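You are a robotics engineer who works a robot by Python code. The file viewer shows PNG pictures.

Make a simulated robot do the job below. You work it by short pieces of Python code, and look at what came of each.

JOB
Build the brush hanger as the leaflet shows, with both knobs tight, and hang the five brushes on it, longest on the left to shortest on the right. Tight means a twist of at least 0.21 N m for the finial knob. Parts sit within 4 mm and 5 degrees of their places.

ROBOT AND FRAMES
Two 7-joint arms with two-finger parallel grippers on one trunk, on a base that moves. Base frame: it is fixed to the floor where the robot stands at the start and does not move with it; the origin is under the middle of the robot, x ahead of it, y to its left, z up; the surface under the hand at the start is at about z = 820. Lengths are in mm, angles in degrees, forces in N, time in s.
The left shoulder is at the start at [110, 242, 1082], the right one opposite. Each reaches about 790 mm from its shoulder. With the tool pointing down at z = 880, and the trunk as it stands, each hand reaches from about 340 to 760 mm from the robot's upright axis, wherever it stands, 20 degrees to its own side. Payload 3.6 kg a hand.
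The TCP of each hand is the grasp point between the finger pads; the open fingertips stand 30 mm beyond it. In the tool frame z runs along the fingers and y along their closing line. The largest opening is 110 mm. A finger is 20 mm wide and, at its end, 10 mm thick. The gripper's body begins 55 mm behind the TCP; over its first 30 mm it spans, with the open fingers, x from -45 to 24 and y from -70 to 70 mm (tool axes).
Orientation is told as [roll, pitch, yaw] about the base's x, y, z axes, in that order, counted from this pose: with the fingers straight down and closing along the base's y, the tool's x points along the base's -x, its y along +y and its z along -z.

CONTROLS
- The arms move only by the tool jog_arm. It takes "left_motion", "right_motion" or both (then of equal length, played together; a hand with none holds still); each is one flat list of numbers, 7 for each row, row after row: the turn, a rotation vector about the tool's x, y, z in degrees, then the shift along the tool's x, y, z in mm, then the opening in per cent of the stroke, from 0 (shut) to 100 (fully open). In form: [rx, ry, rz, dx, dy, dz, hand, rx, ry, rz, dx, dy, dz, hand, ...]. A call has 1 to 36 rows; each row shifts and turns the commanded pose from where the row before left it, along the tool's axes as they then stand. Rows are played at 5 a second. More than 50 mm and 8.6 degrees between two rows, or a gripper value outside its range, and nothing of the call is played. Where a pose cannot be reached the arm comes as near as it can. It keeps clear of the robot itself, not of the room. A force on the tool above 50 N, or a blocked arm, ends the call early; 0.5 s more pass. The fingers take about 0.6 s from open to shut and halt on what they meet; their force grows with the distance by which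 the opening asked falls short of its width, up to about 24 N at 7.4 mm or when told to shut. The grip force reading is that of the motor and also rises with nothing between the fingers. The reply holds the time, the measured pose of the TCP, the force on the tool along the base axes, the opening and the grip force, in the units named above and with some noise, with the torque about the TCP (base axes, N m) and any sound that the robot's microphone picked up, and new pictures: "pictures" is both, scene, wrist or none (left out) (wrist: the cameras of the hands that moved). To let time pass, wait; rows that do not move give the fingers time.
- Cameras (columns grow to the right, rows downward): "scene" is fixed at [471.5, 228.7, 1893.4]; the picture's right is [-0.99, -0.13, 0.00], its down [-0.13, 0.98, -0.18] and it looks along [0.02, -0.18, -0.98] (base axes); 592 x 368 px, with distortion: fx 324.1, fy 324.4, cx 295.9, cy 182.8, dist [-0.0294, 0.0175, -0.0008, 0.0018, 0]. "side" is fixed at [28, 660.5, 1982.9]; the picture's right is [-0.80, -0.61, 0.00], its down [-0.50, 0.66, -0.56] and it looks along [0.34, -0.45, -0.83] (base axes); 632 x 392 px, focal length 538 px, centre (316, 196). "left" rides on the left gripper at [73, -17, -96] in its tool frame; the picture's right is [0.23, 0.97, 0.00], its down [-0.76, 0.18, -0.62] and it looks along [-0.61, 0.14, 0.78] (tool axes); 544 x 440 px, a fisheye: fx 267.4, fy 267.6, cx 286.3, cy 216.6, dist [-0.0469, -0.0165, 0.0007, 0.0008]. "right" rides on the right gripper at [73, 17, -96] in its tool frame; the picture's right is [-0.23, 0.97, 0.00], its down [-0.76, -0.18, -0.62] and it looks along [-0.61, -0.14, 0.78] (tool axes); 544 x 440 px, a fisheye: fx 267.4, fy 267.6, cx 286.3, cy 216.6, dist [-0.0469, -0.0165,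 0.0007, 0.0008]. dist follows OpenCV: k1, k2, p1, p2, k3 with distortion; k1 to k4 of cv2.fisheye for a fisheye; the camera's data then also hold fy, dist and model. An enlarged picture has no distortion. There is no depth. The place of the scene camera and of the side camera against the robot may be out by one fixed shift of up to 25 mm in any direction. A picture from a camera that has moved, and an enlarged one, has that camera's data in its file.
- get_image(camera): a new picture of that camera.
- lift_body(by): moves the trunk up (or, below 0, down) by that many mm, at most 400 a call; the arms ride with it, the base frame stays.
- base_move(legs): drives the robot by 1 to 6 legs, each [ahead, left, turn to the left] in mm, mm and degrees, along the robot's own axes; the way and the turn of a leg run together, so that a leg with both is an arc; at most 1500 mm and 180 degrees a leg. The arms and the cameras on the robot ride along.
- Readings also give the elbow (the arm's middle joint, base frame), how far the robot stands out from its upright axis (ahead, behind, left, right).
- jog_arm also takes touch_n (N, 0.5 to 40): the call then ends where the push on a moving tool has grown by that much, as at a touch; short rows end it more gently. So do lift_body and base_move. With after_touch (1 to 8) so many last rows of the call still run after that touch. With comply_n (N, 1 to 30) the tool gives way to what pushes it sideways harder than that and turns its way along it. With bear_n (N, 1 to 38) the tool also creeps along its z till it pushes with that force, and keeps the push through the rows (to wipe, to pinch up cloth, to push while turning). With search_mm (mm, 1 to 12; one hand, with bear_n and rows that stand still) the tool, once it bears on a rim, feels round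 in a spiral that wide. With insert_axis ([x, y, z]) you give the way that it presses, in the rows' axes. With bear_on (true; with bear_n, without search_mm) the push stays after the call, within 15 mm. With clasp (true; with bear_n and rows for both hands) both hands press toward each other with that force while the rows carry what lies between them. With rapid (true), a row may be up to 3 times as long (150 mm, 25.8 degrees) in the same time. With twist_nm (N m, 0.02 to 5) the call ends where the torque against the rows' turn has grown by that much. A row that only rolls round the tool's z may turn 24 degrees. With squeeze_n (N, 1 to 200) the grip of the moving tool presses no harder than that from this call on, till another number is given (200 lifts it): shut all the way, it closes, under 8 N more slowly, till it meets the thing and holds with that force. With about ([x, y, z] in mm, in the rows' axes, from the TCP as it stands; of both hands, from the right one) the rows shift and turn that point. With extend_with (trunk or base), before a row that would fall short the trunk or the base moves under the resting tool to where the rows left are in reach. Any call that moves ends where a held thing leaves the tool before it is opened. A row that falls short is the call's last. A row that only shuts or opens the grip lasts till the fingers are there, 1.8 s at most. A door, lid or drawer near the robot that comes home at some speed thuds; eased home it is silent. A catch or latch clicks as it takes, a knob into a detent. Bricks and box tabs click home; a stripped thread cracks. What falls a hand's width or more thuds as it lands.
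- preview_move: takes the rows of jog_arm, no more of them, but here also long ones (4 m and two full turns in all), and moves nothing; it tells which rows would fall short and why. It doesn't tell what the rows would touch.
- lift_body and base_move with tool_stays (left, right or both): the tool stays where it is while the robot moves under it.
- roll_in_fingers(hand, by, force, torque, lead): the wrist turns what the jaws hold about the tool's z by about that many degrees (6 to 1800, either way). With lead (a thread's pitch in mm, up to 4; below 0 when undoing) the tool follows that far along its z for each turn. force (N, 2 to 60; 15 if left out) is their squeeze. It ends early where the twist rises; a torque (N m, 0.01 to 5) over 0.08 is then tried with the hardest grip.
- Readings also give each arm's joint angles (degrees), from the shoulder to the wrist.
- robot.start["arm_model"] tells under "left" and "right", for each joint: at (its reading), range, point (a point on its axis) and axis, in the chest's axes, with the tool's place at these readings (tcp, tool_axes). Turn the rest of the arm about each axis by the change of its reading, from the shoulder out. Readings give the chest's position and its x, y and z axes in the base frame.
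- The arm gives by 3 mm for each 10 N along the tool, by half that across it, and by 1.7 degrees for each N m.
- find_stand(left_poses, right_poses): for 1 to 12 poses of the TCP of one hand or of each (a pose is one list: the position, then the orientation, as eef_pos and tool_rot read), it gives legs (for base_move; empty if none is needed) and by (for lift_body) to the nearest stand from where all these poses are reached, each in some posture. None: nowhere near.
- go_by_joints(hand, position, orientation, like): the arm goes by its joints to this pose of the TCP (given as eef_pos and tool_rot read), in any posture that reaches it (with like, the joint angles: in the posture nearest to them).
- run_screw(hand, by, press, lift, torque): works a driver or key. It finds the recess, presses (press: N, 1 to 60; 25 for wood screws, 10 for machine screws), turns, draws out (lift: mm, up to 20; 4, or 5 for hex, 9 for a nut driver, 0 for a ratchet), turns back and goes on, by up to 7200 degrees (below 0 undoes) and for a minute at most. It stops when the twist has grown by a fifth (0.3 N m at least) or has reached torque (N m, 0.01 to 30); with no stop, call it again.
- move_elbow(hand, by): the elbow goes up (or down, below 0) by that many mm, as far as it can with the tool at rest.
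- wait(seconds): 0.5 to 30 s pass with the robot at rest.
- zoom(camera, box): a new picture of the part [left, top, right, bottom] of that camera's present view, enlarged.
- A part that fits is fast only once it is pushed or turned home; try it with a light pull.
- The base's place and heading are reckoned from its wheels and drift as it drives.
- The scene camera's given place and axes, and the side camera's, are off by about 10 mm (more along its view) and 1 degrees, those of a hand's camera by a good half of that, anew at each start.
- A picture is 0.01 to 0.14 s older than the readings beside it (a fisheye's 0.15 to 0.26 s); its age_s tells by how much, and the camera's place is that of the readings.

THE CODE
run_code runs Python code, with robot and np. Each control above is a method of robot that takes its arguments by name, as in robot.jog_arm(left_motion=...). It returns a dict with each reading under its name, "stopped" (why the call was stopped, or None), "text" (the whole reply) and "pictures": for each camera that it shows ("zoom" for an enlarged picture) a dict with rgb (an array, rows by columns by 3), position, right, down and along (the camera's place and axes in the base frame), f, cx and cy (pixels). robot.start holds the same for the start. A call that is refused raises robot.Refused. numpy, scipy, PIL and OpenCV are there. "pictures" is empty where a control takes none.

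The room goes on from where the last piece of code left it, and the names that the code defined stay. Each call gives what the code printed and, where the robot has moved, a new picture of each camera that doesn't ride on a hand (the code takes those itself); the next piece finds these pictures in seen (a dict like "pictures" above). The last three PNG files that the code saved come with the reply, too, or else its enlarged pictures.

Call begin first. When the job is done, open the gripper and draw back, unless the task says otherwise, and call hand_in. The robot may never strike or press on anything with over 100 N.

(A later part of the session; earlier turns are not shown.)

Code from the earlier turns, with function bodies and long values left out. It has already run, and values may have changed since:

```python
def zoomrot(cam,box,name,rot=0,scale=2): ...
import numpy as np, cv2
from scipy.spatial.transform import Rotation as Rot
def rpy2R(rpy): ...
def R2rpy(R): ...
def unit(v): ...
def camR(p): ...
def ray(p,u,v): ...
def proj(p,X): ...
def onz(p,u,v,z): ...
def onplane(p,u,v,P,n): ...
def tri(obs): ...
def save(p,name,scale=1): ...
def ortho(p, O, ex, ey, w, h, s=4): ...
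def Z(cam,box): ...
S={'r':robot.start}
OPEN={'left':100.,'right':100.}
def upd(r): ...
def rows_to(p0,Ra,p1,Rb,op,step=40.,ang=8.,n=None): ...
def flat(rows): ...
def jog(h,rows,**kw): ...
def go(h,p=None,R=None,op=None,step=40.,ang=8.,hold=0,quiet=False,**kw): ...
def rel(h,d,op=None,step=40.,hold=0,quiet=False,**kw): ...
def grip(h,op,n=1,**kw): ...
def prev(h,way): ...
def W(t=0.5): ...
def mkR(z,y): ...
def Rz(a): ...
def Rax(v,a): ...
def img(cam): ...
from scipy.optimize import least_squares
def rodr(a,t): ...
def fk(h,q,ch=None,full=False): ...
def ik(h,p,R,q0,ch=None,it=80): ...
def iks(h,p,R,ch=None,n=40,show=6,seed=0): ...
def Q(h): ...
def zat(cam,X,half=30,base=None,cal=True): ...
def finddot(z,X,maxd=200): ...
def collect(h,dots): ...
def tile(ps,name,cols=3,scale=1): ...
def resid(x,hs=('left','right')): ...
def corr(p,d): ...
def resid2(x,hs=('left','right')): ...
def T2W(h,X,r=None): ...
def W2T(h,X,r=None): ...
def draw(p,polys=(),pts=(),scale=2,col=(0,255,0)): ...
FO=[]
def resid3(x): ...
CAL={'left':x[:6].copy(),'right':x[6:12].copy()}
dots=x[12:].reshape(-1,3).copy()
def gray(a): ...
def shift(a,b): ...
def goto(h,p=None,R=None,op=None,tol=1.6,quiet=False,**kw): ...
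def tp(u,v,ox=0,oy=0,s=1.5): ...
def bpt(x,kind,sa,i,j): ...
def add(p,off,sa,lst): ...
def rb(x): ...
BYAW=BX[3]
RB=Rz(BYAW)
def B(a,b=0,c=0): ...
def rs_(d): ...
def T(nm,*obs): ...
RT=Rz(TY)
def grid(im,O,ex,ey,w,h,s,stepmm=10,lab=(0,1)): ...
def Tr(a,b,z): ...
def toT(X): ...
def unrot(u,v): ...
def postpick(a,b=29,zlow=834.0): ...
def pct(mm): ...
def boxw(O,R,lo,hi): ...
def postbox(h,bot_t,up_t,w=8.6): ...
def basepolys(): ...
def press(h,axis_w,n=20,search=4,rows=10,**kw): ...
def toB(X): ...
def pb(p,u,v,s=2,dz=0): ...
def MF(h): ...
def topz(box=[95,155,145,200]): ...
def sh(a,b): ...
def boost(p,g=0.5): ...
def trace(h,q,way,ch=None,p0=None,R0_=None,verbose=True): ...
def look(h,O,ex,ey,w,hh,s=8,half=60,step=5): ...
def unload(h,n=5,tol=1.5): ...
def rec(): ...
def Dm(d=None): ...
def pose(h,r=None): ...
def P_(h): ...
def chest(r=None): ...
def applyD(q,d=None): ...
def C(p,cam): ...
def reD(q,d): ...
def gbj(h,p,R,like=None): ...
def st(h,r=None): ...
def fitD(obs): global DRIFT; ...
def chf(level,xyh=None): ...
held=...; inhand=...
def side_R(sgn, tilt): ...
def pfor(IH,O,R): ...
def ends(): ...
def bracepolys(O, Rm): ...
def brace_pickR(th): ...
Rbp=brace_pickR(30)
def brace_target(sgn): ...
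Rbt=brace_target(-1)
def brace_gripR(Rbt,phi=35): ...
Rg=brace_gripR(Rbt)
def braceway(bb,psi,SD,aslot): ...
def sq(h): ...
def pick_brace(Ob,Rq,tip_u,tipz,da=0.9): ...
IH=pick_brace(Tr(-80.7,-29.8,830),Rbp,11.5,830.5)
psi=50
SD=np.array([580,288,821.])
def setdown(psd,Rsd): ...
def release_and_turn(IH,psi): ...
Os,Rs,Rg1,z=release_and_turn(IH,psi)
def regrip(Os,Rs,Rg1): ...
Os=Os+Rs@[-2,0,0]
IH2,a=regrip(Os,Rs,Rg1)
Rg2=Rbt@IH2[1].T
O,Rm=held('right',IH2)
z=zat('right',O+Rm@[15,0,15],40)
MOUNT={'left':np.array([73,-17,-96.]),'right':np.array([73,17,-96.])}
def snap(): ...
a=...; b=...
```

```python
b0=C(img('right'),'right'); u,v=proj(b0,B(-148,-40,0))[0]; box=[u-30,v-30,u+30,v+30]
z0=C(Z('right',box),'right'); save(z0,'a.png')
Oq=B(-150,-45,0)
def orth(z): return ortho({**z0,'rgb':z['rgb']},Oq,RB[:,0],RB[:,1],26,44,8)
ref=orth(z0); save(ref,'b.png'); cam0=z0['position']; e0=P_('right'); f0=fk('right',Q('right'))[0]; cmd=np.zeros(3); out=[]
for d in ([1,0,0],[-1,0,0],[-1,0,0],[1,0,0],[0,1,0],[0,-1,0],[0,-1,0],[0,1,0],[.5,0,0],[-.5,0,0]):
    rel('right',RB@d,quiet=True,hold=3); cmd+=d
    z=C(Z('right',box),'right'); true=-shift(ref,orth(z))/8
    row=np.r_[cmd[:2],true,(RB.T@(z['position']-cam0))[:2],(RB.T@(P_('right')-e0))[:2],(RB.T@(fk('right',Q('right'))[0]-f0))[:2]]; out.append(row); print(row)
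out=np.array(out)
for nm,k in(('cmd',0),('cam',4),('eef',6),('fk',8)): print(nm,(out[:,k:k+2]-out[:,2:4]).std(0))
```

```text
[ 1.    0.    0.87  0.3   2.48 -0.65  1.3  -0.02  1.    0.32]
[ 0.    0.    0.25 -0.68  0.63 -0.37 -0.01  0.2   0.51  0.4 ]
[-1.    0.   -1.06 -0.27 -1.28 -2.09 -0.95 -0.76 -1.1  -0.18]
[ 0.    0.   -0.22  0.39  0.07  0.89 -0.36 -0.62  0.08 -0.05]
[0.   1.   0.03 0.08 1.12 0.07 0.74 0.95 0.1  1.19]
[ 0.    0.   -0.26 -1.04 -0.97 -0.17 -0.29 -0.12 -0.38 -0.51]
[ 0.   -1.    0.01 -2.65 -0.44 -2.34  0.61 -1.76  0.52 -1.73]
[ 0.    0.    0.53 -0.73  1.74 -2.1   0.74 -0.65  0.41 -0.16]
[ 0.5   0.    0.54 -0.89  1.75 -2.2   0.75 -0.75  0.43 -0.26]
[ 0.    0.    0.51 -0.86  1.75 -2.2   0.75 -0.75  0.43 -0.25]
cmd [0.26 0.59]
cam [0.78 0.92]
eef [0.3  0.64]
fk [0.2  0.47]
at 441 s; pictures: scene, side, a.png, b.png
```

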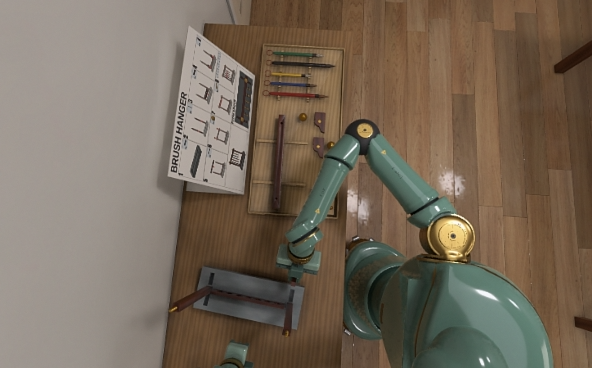

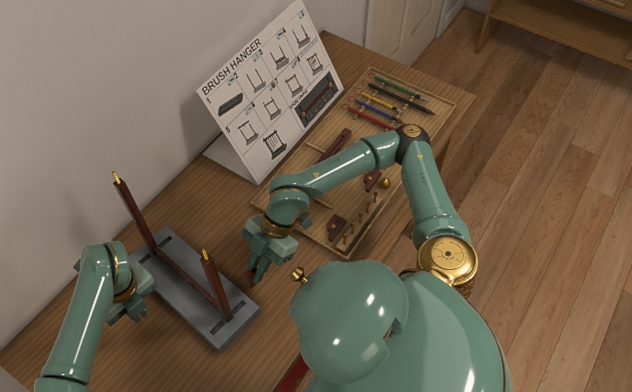

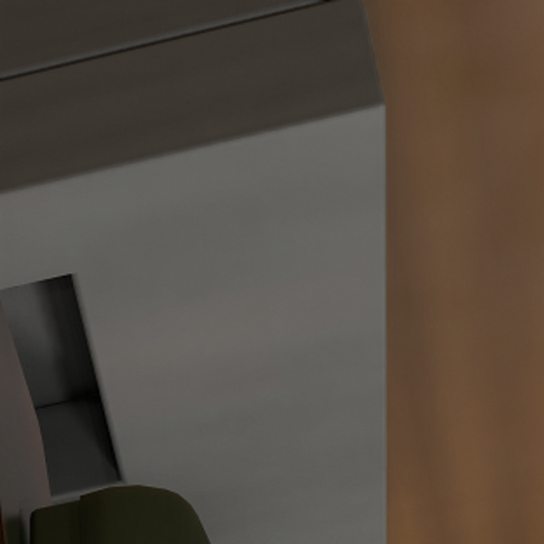

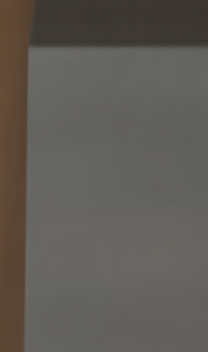

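```python
def nomcam(h):
    s=1 if h=='left' else -1
    al=unit([-0.6063,0.1412*s,0.7826]); ri=unit([0.2268*s,0.974,0]); ri=unit(ri-al*(ri@al)); return MOUNT[h],np.array([ri,np.cross(al,ri),al]).T
for h in('left','right'):
    W(0.5); p=img(h); R=rpy2R(S['r'][h+'_tool_rot']); print(h,np.degrees(Rot.from_matrix(nomcam(h)[1].T@R.T@camR(p)).as_rotvec()))
FO2=[]
k=0
for h in('left','right'):
    for sgn in(-1,1):
        for xx in(10,-10):
            hh,z,uv,X=FO[k]; k+=1; t,M=nomcam(h)
            FO2.append((h,{**z,'position':t,'right':M[:,0],'down':M[:,1],'along':M[:,2]},uv,np.array([xx,sgn*55,30.])))
def resid4(x):
    D={'left':x[:6],'right':x[6:12]}; out=[resid(x)]
    for h,z,uv,X in FO2:
        o,d=ray(corr(z,D[h]),*uv); e=X-o; out.append(4*(e-d*(e@d)))
    return np.concatenate(out)
s=least_squares(resid4,np.r_[CAL['left'],CAL['right'],dots.ravel()]); x=s.x
print(CAL['left'],CAL['right']); print(x[:6],x[6:12]); print(x[12:].reshape(-1,3)-dots); print(np.linalg.norm(resid4(x)[-24:].reshape(-1,3),axis=1)/4, np.sqrt((resid(x)[:-12]**2).mean()*3))
CAL['left']=x[:6].copy(); CAL['right']=x[6:12].copy()
def C(p,cam):
    if cam in('left','right'):
        t,M=nomcam(cam); r=S['r']; P=np.array(r[cam+'_eef_pos'],float); R=rpy2R(r[cam+'_tool_rot']); M=R@M
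        q=corr({**p,'position':P+R@t,'right':M[:,0],'down':M[:,1],'along':M[:,2]},CAL[cam])
        raw={k:q[k] for k in('position','right','down','along')}; q=applyD(q); q['raw']=raw; return q
    return corr(p,CAL[cam]) if cam in CAL else p
O,Rm=held('right',IH2); z=zat('right',O+Rm@[15,0,15],40); save(draw(z,bracepolys(O,Rm)+basepolys(),scale=1.6),'a.png')
```

```text
left [ 0.16  0.02 -0.01]
right [-0.   -0.14  0.02]
[ 1.29  1.06 -7.55  0.14 -0.81  0.  ] [-1.23  1.92 15.99 -0.06  0.51 -0.  ]
[ 1.17  1.47 -6.97  0.16 -0.79 -0.06] [ 1.48  3.42 16.81  0.23  0.12 -0.23]
[[ 0.82  0.35  0.43]
 [ 0.73  0.2   0.68]
 [ 0.58 -0.09  0.55]
 [ 0.46 -0.31  0.73]]
[0.43 0.37 0.16 0.34 0.35 0.25 0.14 0.15] 0.9140371508756814
at 442 s; pictures: scene, side, a.png
```

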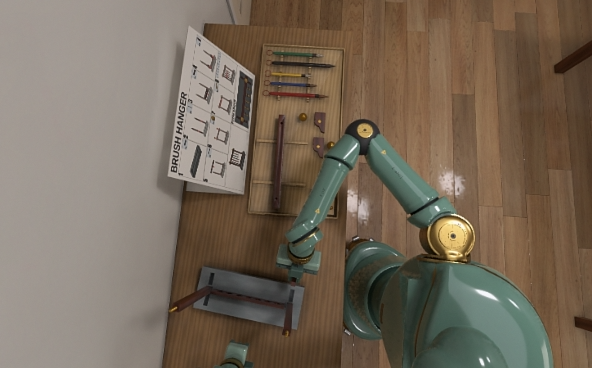

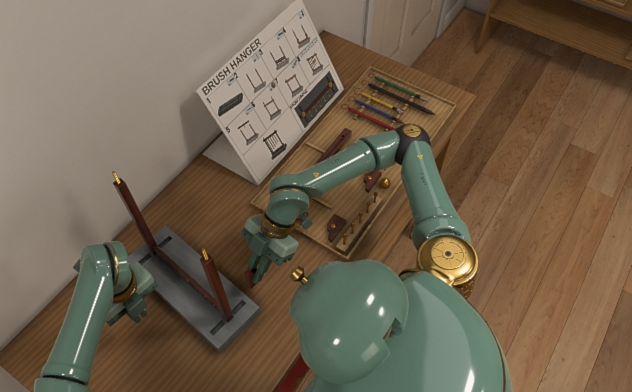

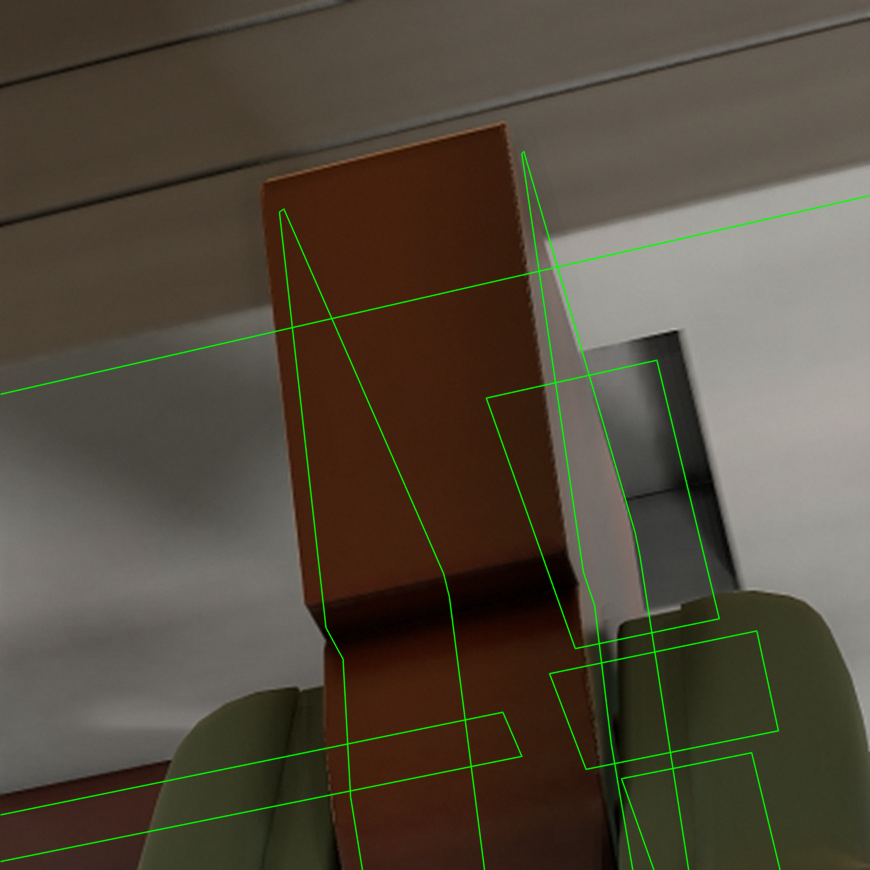

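```python
IH2[0][1]=-0.6
go('right',pfor(IH2,B(-126,-33,12),Rg2),Rg2,step=15,quiet=True)
goto('right',pfor(IH2,B(-126,-32,5),Rg2),Rg2,step=10)
O,Rm=held('right',IH2); print(toB(O)); z=zat('right',O+Rm@[15,0,0],30); save(draw(z,[],scale=2),'a.png')
```

```text
right t 443.5 pos [451.7 370.9 908.1] rot [ -0.1 -35.5  86.4] F [-0.6, 0.7, -0.3] M [-0.02, -0.02, 0.01] open 11.5 grip 24.4 stopped: None
[-125.2   -30.86    5.41]
at 444 s; pictures: scene, side, a.png
```

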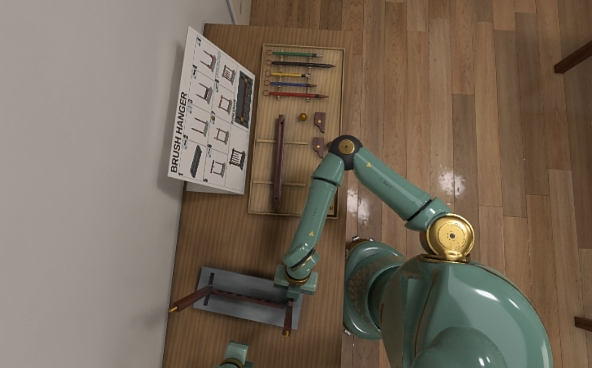

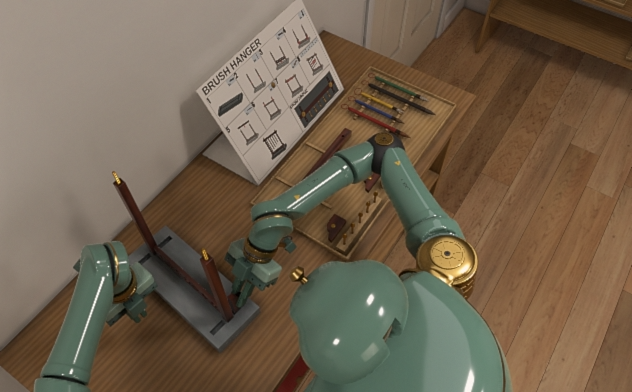

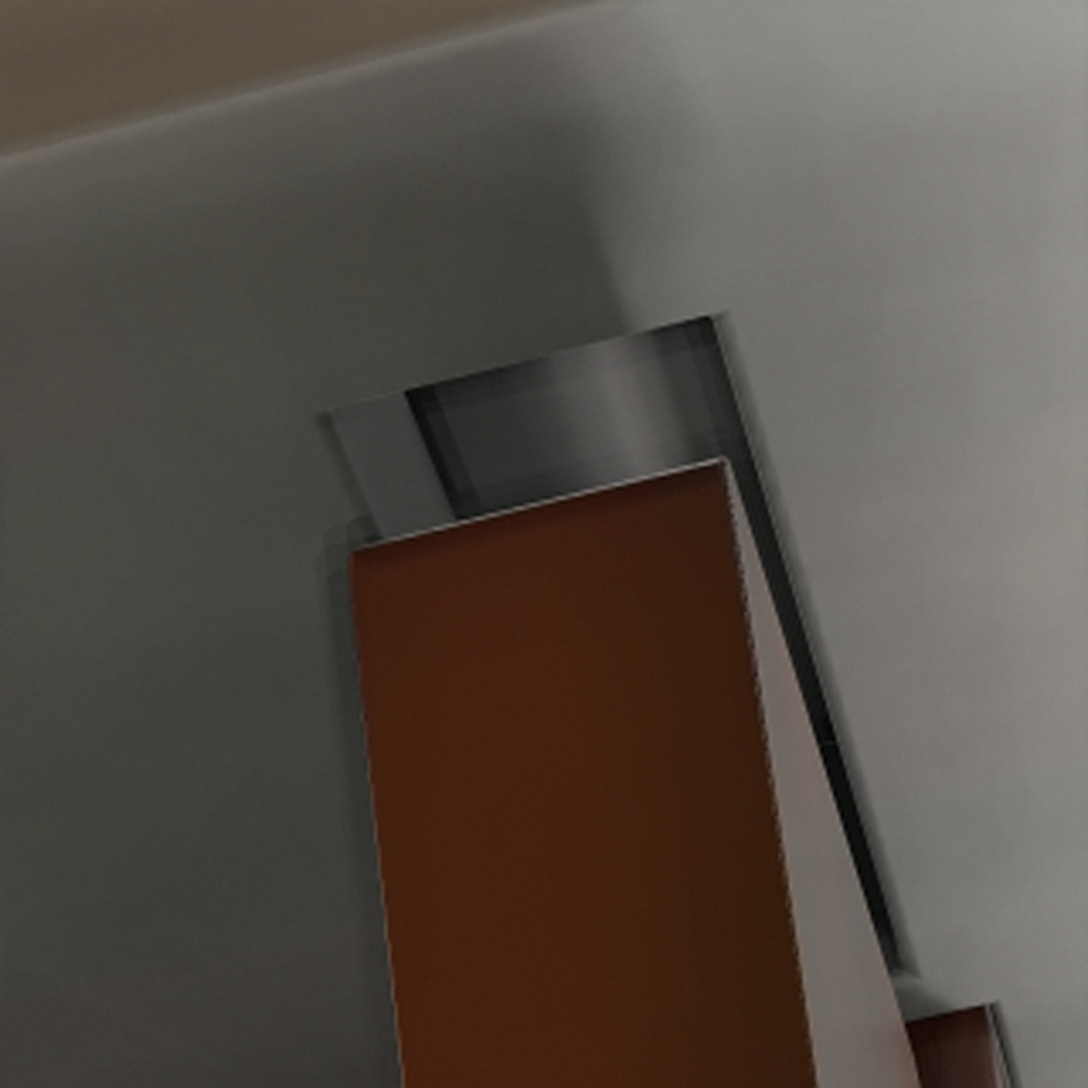

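```python
def brace_off(z,s1,s2,f1,f2,hgt,s=2):
    a,b=pb(z,*s1,s),pb(z,*s2,s); print('slot',a,b,np.linalg.norm(a-b))
    for h in(hgt-1.5,hgt,hgt+1.5):
        c,d=pb(z,*f1,s,h),pb(z,*f2,s,h); print(' h',h,'brace-slot',(c+d-a-b)/2,'w',np.linalg.norm(c-d))
brace_off(z,(314,413),(727,311),(350,549),(726,458),5.0); print(pb(z,914,975))
```

```text
slot [-118.8  -49.5    0. ] [-131.95  -49.49    0.  ] 13.151964383269593
 h 3.5 brace-slot [0.35 2.03 3.5 ] w 12.064625277105378
 h 5.0 brace-slot [0.06 0.32 5.  ] w 11.85428995135871
 h 6.5 brace-slot [-0.22 -1.39  6.5 ] w 11.643954625612086
[-131.92  -13.72    0.  ]
at 444 s; pictures: none, as the robot has not moved
```

```python
def down_in(h,d,depth=18,tn=4):
    p,R=pose(h)
    rows=rows_to(p,R,p+np.array(d)+[0,0,-1.5],R,0,n=1)+rows_to(p,R,p+[0,0,-depth],R,0,n=int(depth/1.5))
    r=jog(h,rows,touch_n=tn); st(h); return r
r=down_in('right',RB@[0,1.2,0])
O,Rm=held('right',IH2); print(toB(O)); z=zat('right',B(-125,-46,2),30); save(draw(z,[],scale=1.5),'a.png')
```

```text
right t 445.2 pos [450.5 371.2 901.9] rot [ -0.2 -35.5  86.4] F [0.7, 0.0, 0.8] M [0.02, 0.0, -0.01] open 11.5 grip 23.9 stopped: stopped in row 6 (right hand): the force on the tool changed by as much as was asked; the commanded pose now lies on the row's line, as far along as the tool got
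[-126.33  -30.64   -0.79]
at 445 s; pictures: scene, side, a.png
```

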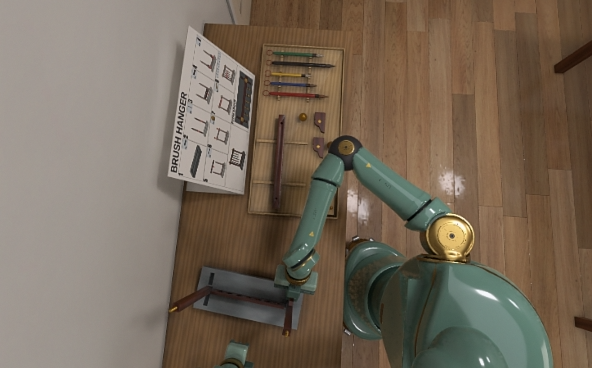

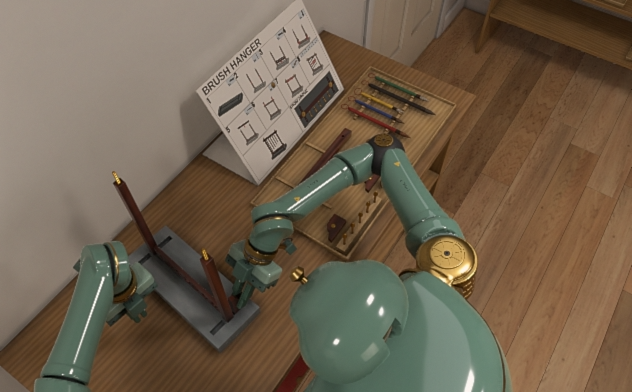

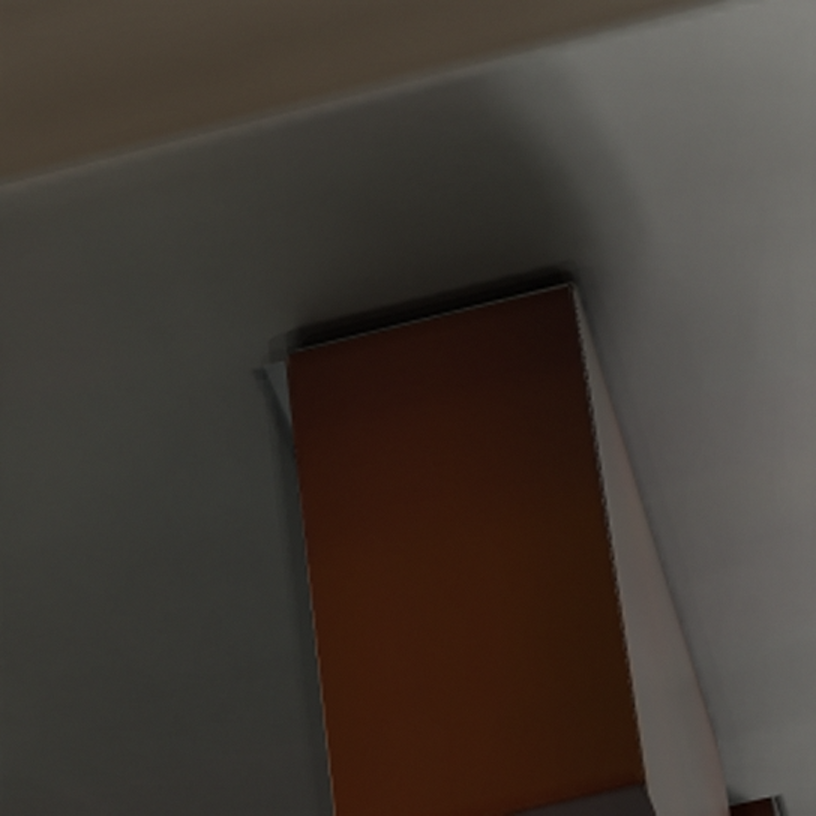

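```python
rel('right',RB@[0.8,2.0,1.0],quiet=True,hold=1)
r=press('right',[0,0,-1],10,2,rows=8)
O,Rm=held('right',IH2); print(toB(O)); z=zat('right',B(-125,-46,8),36); save(draw(z,[],scale=1.5),'a.png')
```

```text
right t 452.0 pos [451.1 372.6 889.8] rot [ -1.5 -35.6  87. ] F [0.4, 0.5, 1.4] M [-0.03, 0.04, 0.05] open 11.5 grip 23.8 stopped: stopped in row 8 (right hand): it sank and bears again, or is held from two sides; the commanded pose is now the measured one
    the right tool went since the first touch: [0.2, 0.8, -11.9]
[-124.86  -29.11  -12.83]
at 452 s; pictures: scene, side, a.png
```

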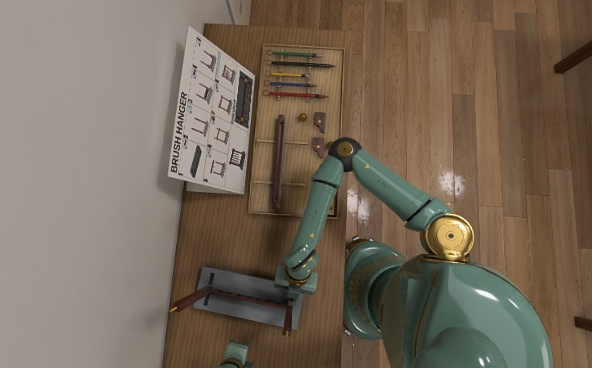

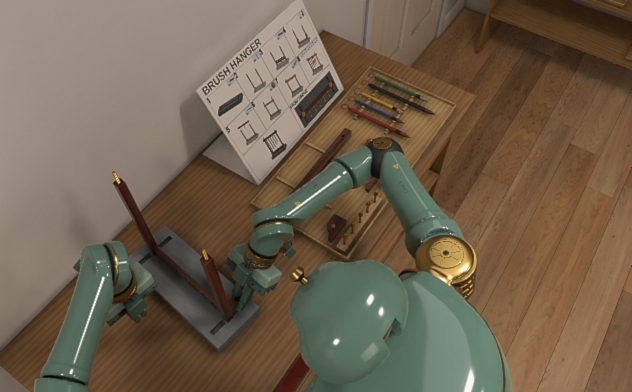

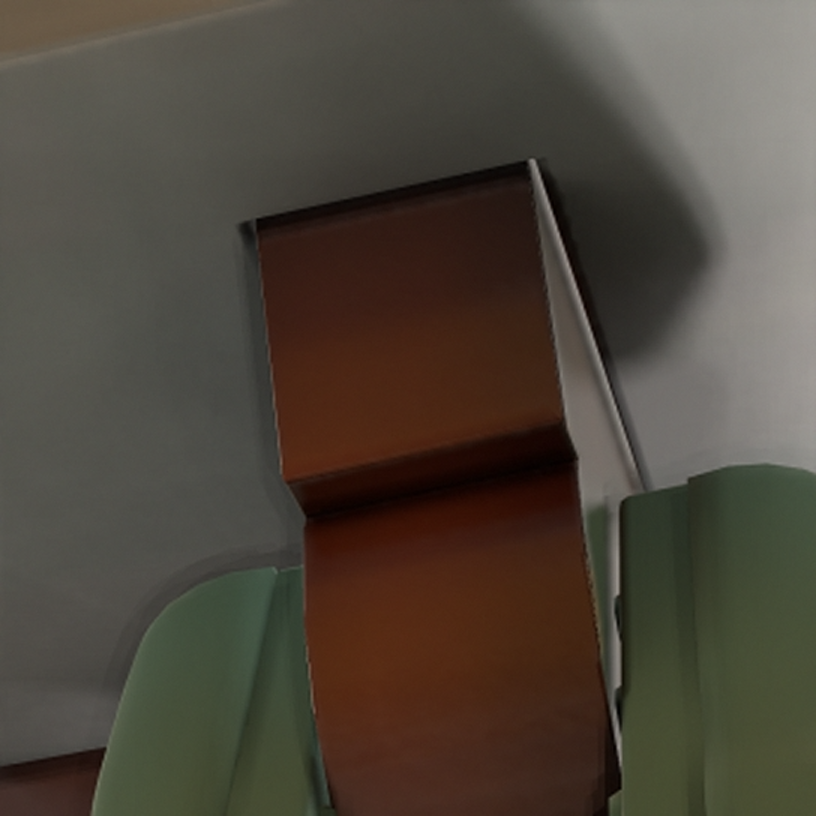

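```python
def finish(h,n=14,op=30,back=45):
    r=press(h,[0,0,-1],n,None,rows=6)
    unload(h)
    r=jog(h,[[0,0,0,0,0,0,pct(op)]]*2); OPEN[h]=pct(op)
    p,R=pose(h); go(h,p-back*R[:,2],step=12)
finish('right')
z=zat('right',B(-125,-40,25),55); O=B(-125,-30.5,-10.5); a=draw(z,bracepolys(O,Rbt),scale=1.4)
go('right',[470,230,1000],rpy2R([0,0,140]),op=pct(44),quiet=True)
go('right',[470,140,1000],rpy2R([0,0,-120]),quiet=True); sq('right')
bb=58; Ob=Tr(-79,bb,830); pk=Ob+RT@[0,11.3,0.5]-30*Rbp[:,2]
r=prev('right',[(pk+[0,0,80],Rbp),(pk,Rbp)])
if 'every' in r['text']:
    go('right',pk+[0,0,80],Rbp,quiet=True)
    goto('right',pk+[0,0,28],Rbp,step=20); sq('right')
    O=Tr(-79,bb+30,836); im,z=look('right',O,RT[:,0],-RT[:,1],90,95,8,half=100); tile([a,im],'a.png',2)
```

```text
right t 453.5 pos [451.  372.4 889.6] rot [ -1.7 -36.1  87.2] F [-0.4, -0.7, 16.5] M [0.04, 0.12, 0.01] open 11.5 grip 23.8 stopped: None
unloaded [450.3 372.1 890.9] [-0.01 -0.11 -0.29]
right t 457.1 pos [448.4 346.4 926.4] rot [ -1.4 -35.8  87.1] F [0.2, -0.3, -0.1] M [-0.01, 0.02, 0.0] open 30.2 grip 0.1 stopped: None
   q [ 133.8   57.3 -111.4  115.1 -106.9  106.2  -39.2] elbow [280.1, -79.1, 1189.4]
every row is in reach
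right t 466.4 pos [414.   79.2 885.6] rot [  0.5 -30.2 -86.3] F [0.3, 0.5, -0.9] M [-0.04, 0.01, 0.02] open 44.4 grip 0.2 stopped: None
   q [ 133.    52.  -134.8  132.2 -136.9  111.5  -54.1] elbow [306.2, -67.1, 1180.9]
at 466 s; pictures: scene, side, a.png
```

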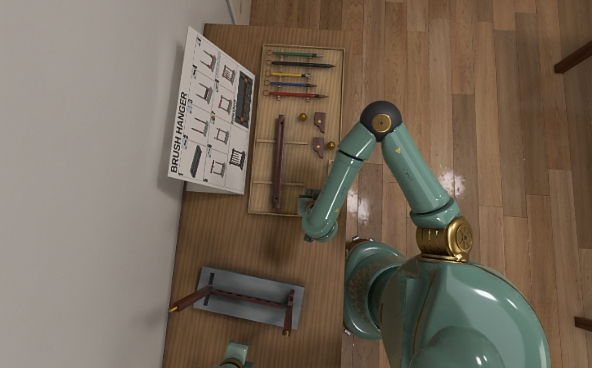

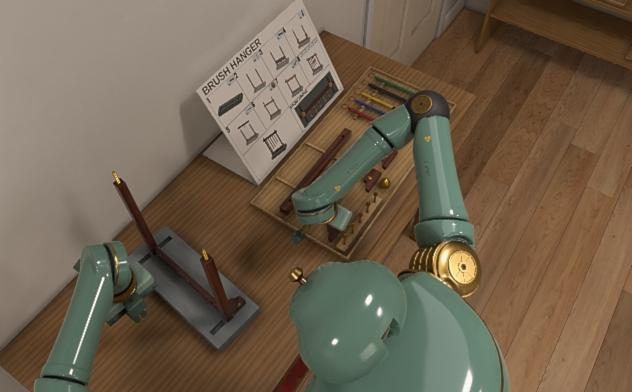

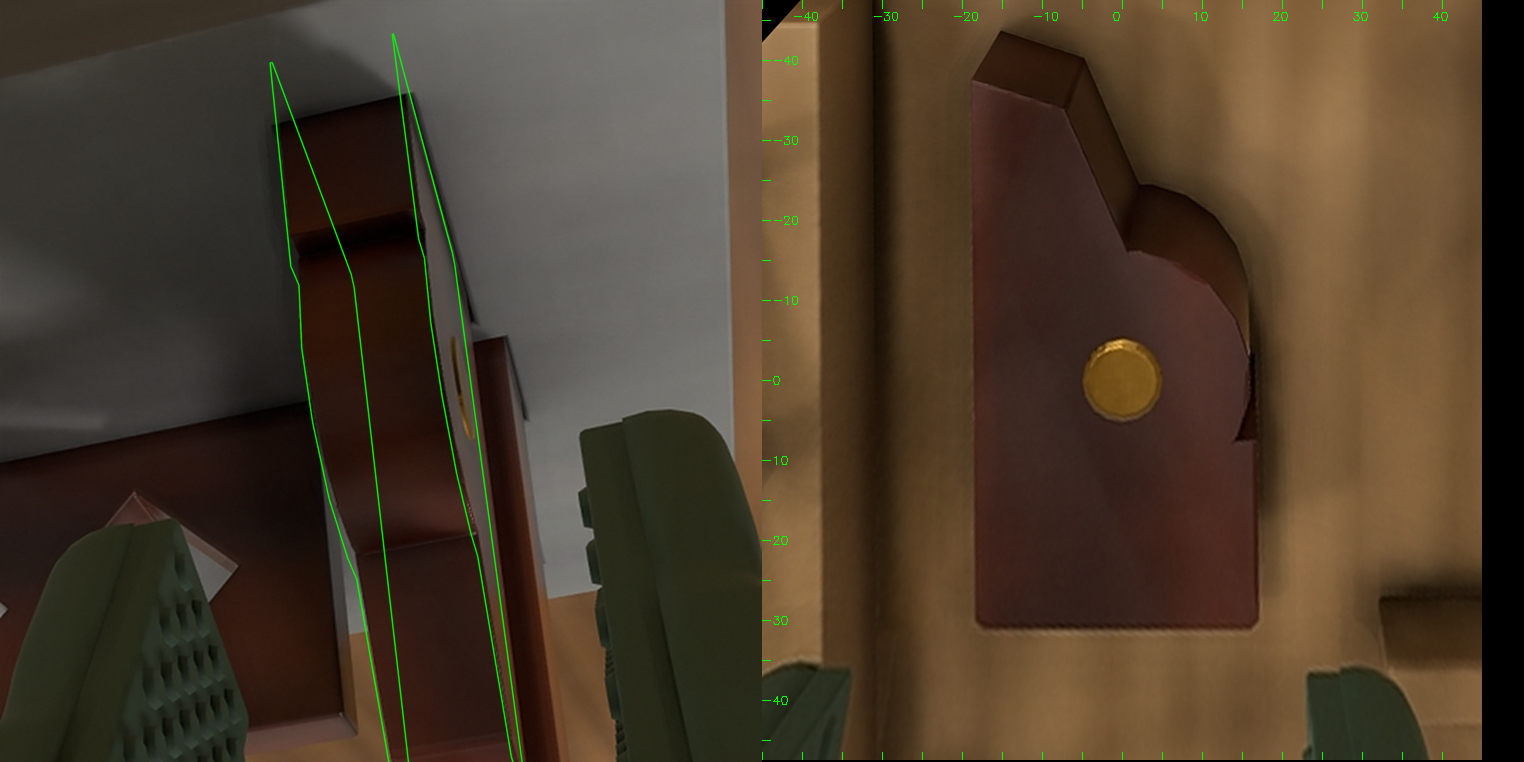

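```python
OPEN['right']=pct(42)
IH=pick_brace(Tr(-79.9,56.9,830),Rbp,12,830.5,da=0)
if IH is not None:
    IH[0][1]=0
    Rs=Rz(psi)@Rbt; Rsd=Rs@IH[1].T; psd=pfor(IH,SD,Rsd)
    p,R=pose('right')
    go('right',p+[0,0,75],step=25,quiet=True)
    go('right',[500,100,980],rpy2R([0,0,-100]),quiet=True)
    go('right',psd+[0,0,110],Rsd,ang=6); sq('right')
    go('right',psd+[0,0,40],Rsd,step=20); sq('right')
```

```text
right t 468.8 pos [414.   79.3 856.5] rot [ -0.3 -30.  -86.2] F [-0.1, 0.3, 0.1] M [0.01, -0.01, 0.01] open 42.4 grip 0.0 stopped: None
right t 469.6 pos [413.7  79.3 856.6] rot [  0.1 -29.9 -86.3] F [-0.5, 0.4, 3.5] M [0.01, 0.0, -0.01] open 35.4 grip 24.0 stopped: None
right t 470.1 pos [413.7  79.3 856.6] rot [  0.1 -29.9 -86.3] F [-0.4, -0.2, 2.6] M [0.0, -0.04, -0.02] open 35.4 grip 24.3 stopped: None
right t 471.5 pos [412.7  79.5 891.5] rot [  0.  -30.  -86.3] F [0.9, -0.3, -0.4] M [0.01, 0.01, 0.01] open 35.4 grip 24.1 stopped: None
right t 476.9 pos [560.6 268.3 959.5] rot [  -0.4   60.  -133.9] F [-0.1, 0.3, -0.2] M [0.01, -0.01, 0.01] open 35.2 grip 23.9 stopped: None
   q [  95.    61.4  -88.9  122.9 -133.    35.6   22.7] elbow [287.1, -90.4, 1070.8]
right t 478.2 pos [560.7 268.8 890.5] rot [  -0.4   59.9 -133.9] F [0.0, -0.1, 0.1] M [0.03, 0.01, -0.04] open 35.2 grip 23.9 stopped: None
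   q [  85.3   59.7  -89.9  119.6 -145.1   29.4   29.6] elbow [283.6, -87.7, 1036.6]
at 478 s; pictures: scene, side, a.png
```

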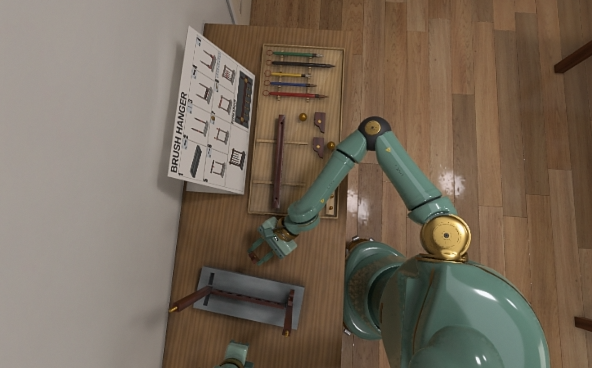

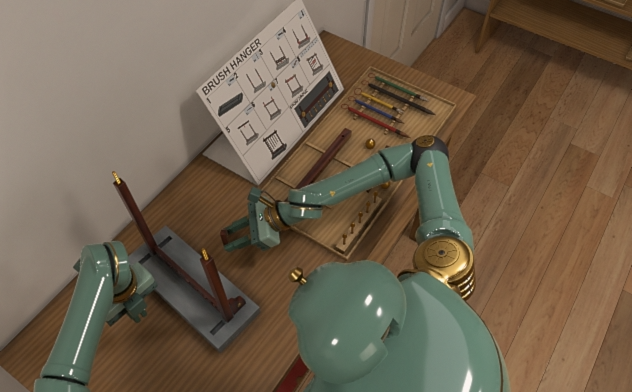

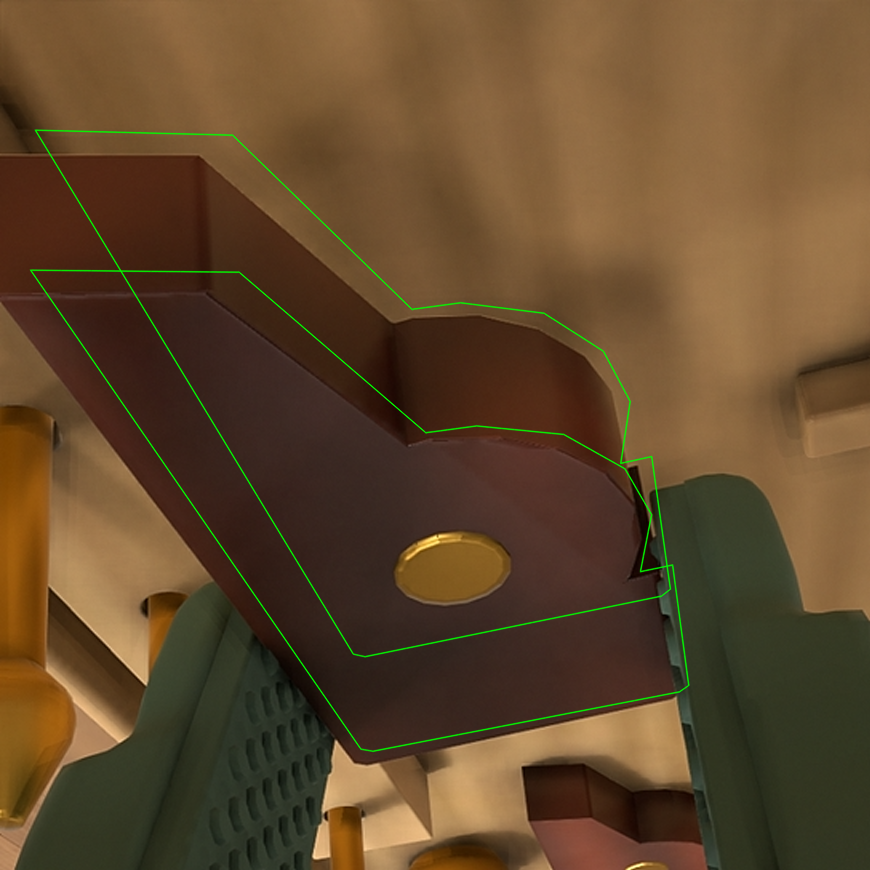

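```python
upd(robot.move_elbow(hand='right',by=50))
r=setdown(psd,Rsd); O,Rm=held('right',IH); print(O)
if r['stopped'] and abs(O[2]-821)<2.5:
    Os,Rs,Rg1,z=release_and_turn(IH,psi)
```

```text
right t 483.6 pos [563.4 268.1 849.1] rot [  -0.    60.3 -133.7] F [-0.3, 0.1, 0.8] M [0.0, 0.02, 0.0] open 35.2 grip 24.4 stopped: stopped in row 11 (right hand): the force on the tool changed by as much as was asked; the commanded pose now lies on the row's line, as far along as the tool got
   q [  78.6   58.1  -89.8  115.5 -153.    24.5   34.4] elbow [286.5, -81.7, 1018.4]
[581.85 287.4  821.25]
   q [ 119.    29.5  -99.6   84.8 -111.6  108.3   23.5] elbow [386.2, 37.8, 1167.5]
right t 493.8 pos [615.6 254.2 916.7] rot [ -0.1 -34.7 136.2] F [-0.4, 0.1, -0.7] M [0.01, -0.05, -0.03] open 35.7 grip 0.0 stopped: None
   q [103.8  19.5 -97.4  42.4 -94.5 122.1  26. ] elbow [412.9, 93.9, 1090.7]
at 494 s; pictures: scene, side, a.png
```

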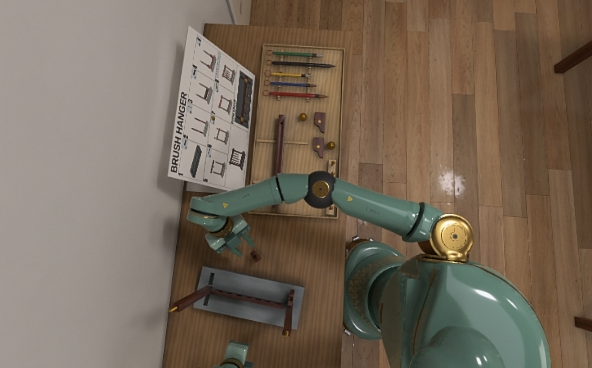

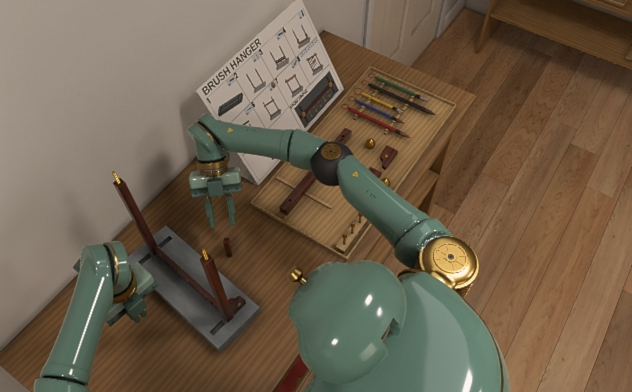

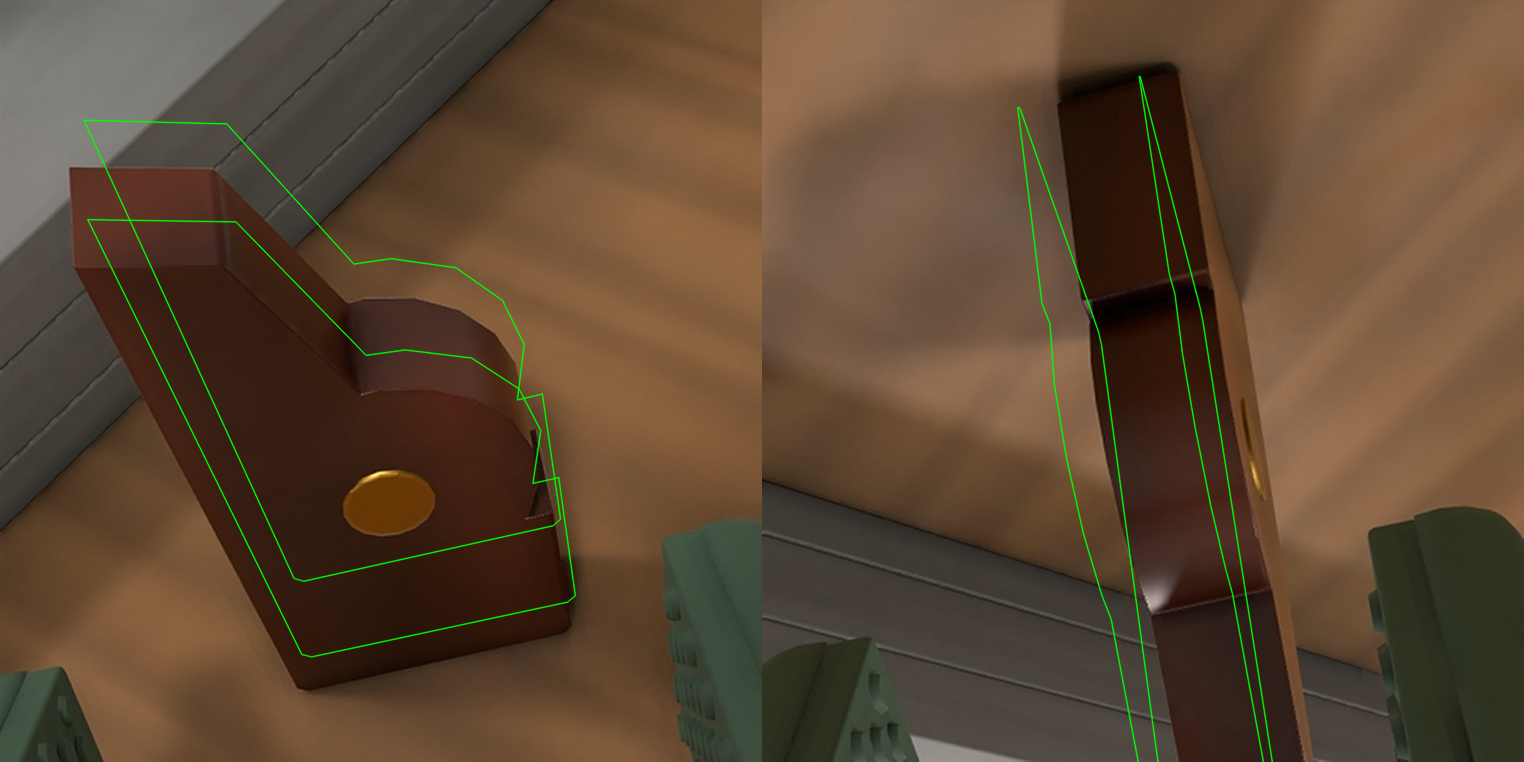

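```python
Os=Os+3.9*Rg1[:,1]+Rs@[-1,0,0]
p,R=pose('right'); go('right',p+3.9*Rg1[:,1],quiet=True)
IH2,a=regrip(Os,Rs,Rg1)
Rg2=Rbt@IH2[1].T
r=prev('right',[(pfor(IH2,B(124,-90,30),Rg2),Rg2),(pfor(IH2,B(124,-30.5,10),Rg2),Rg2),(pfor(IH2,B(124,-30.5,-12),Rg2),Rg2)])
if 'every' in r['text']:
    go('right',pfor(IH2,B(124,-90,30),Rg2),Rg2,step=25,ang=6); sq('right')
    go('right',pfor(IH2,B(124,-33,12),Rg2),Rg2,step=15,quiet=True)
    goto('right',pfor(IH2,B(123.5,-31,5),Rg2),Rg2,step=10); sq('right')
    O,Rm=held('right',IH2); print(toB(O)); z=zat('right',O+Rm@[15,0,0],30); save(draw(z,bracepolys(O,Rm),scale=2),'b.png')
save(a,'a.png')
```

```text
right t 496.9 pos [591.3 273.6 871. ] rot [  0.3 -35.  136.1] F [0.1, -0.6, -0.3] M [-0.01, -0.01, 0.05] open 35.7 grip 0.2 stopped: None
right t 499.3 pos [588.5 274.  872.7] rot [  0.5 -35.1 136.4] F [0.3, -0.1, -0.5] M [-0.05, 0.03, -0.01] open 11.4 grip 24.1 stopped: None
right t 499.8 pos [588.5 274.  872.7] rot [  0.5 -35.1 136.4] F [0.7, 0.5, 0.6] M [0.01, 0.02, 0.0] open 11.4 grip 24.0 stopped: None
every row is in reach
right t 503.6 pos [697.8 295.2 934.8] rot [  0.5 -35.   86.3] F [-0.1, -0.5, -0.1] M [0.0, 0.0, -0.01] open 11.4 grip 24.0 stopped: None
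   q [100.3  18.9 -82.2  42.8 -92.6  91.8  87.2] elbow [417.6, 96.7, 1083.4]
right t 505.7 pos [700.6 357.1 910.5] rot [  0.5 -34.9  86.4] F [0.2, -0.6, 0.0] M [0.05, -0.07, -0.01] open 11.4 grip 24.2 stopped: None
   q [ 98.2   9.5 -82.1  35.5 -92.8  87.7  89.3] elbow [423.2, 146.9, 1070.6]
[122.94 -30.64   5.81]
at 506 s; pictures: scene, side, b.png, a.png
```

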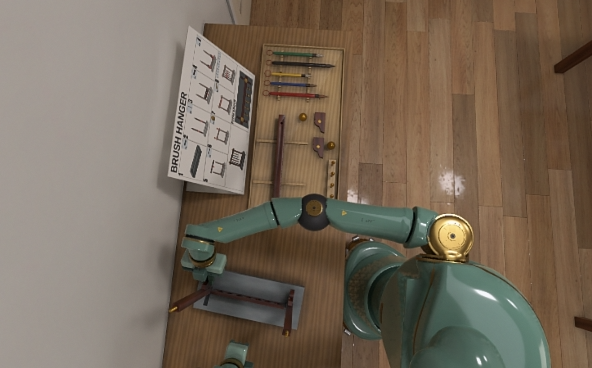

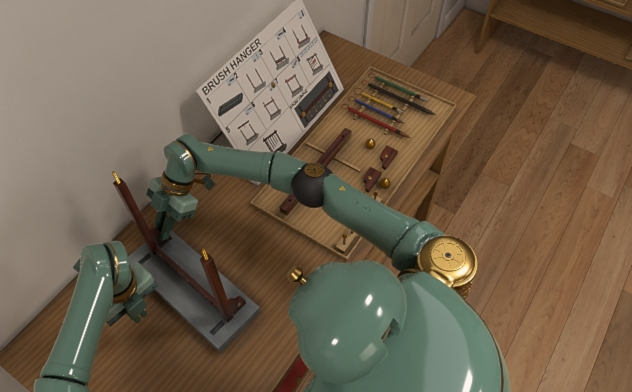

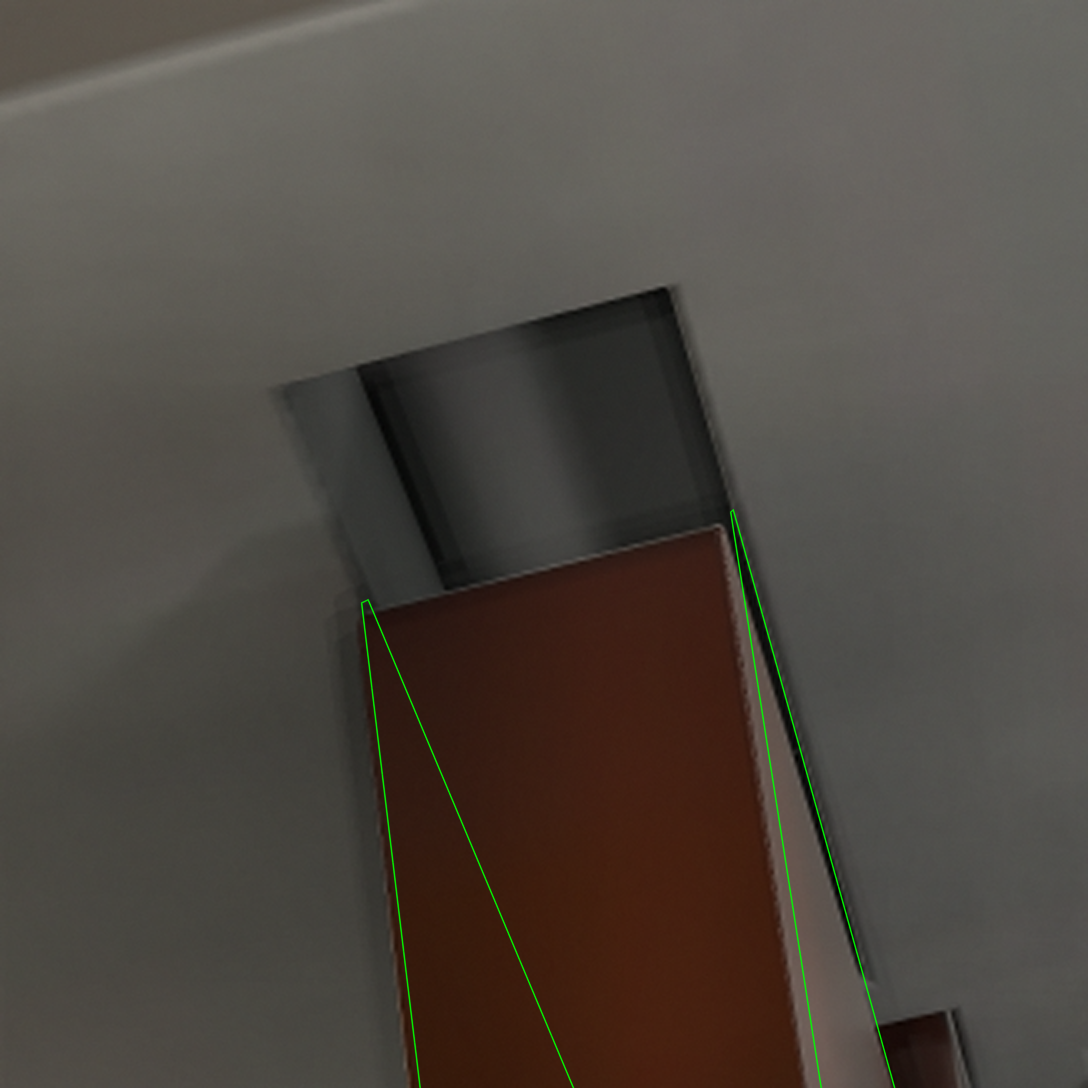

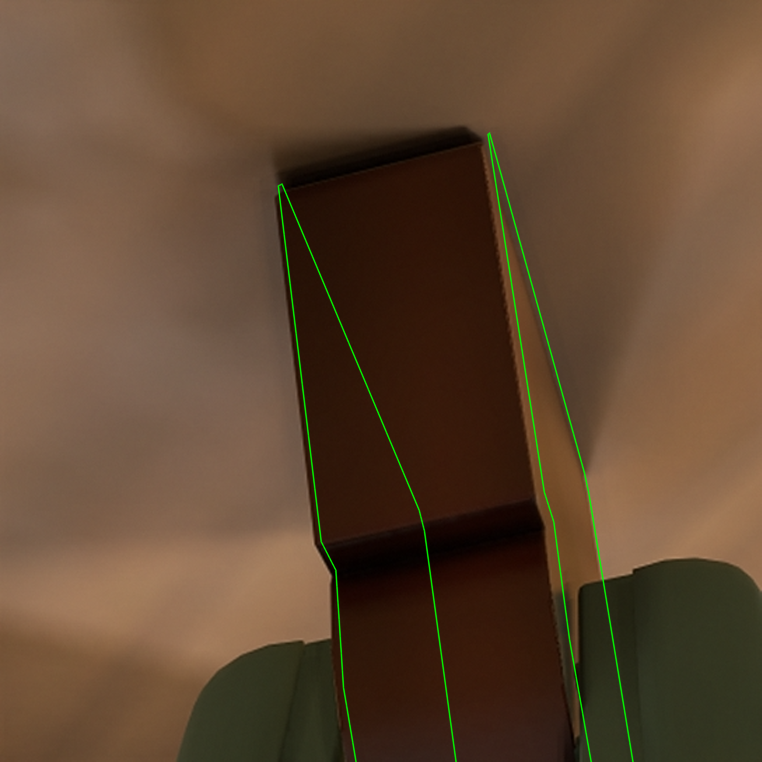

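```python
brace_off(z,(270,388),(680,284),(358,615),(723,524),6.3); print(pb(z,878,987))
```

```text
slot [130.46 -50.42   0.  ] [117.3 -50.4   0. ] 13.156259225320268
 h 4.8 brace-slot [-0.31  4.88  4.8 ] w 12.014012976408813
 h 6.3 brace-slot [-0.56  3.22  6.3 ] w 11.809910049510387
 h 7.8 brace-slot [-0.81  1.56  7.8 ] w 11.60580712261182
[117.13 -13.94   0.  ]
at 506 s; pictures: none, as the robot has not moved
```

```python
r=down_in('right',RB@[0.7,-0.7,0],depth=20)
O,Rm=held('right',IH2); print(toB(O)); z=zat('right',B(124,-46,2),30); save(draw(z,[],scale=1.5),'a.png')
```

```text
right t 507.6 pos [702.1 355.4 903. ] rot [  0.3 -35.   86.5] F [0.3, -3.0, -0.5] M [-0.09, -0.04, -0.02] open 11.4 grip 24.6 stopped: stopped in row 7 (right hand): the force on the tool changed by as much as was asked; the commanded pose now lies on the row's line, as far along as the tool got
[124.7  -32.15  -1.67]
at 508 s; pictures: scene, side, a.png
```

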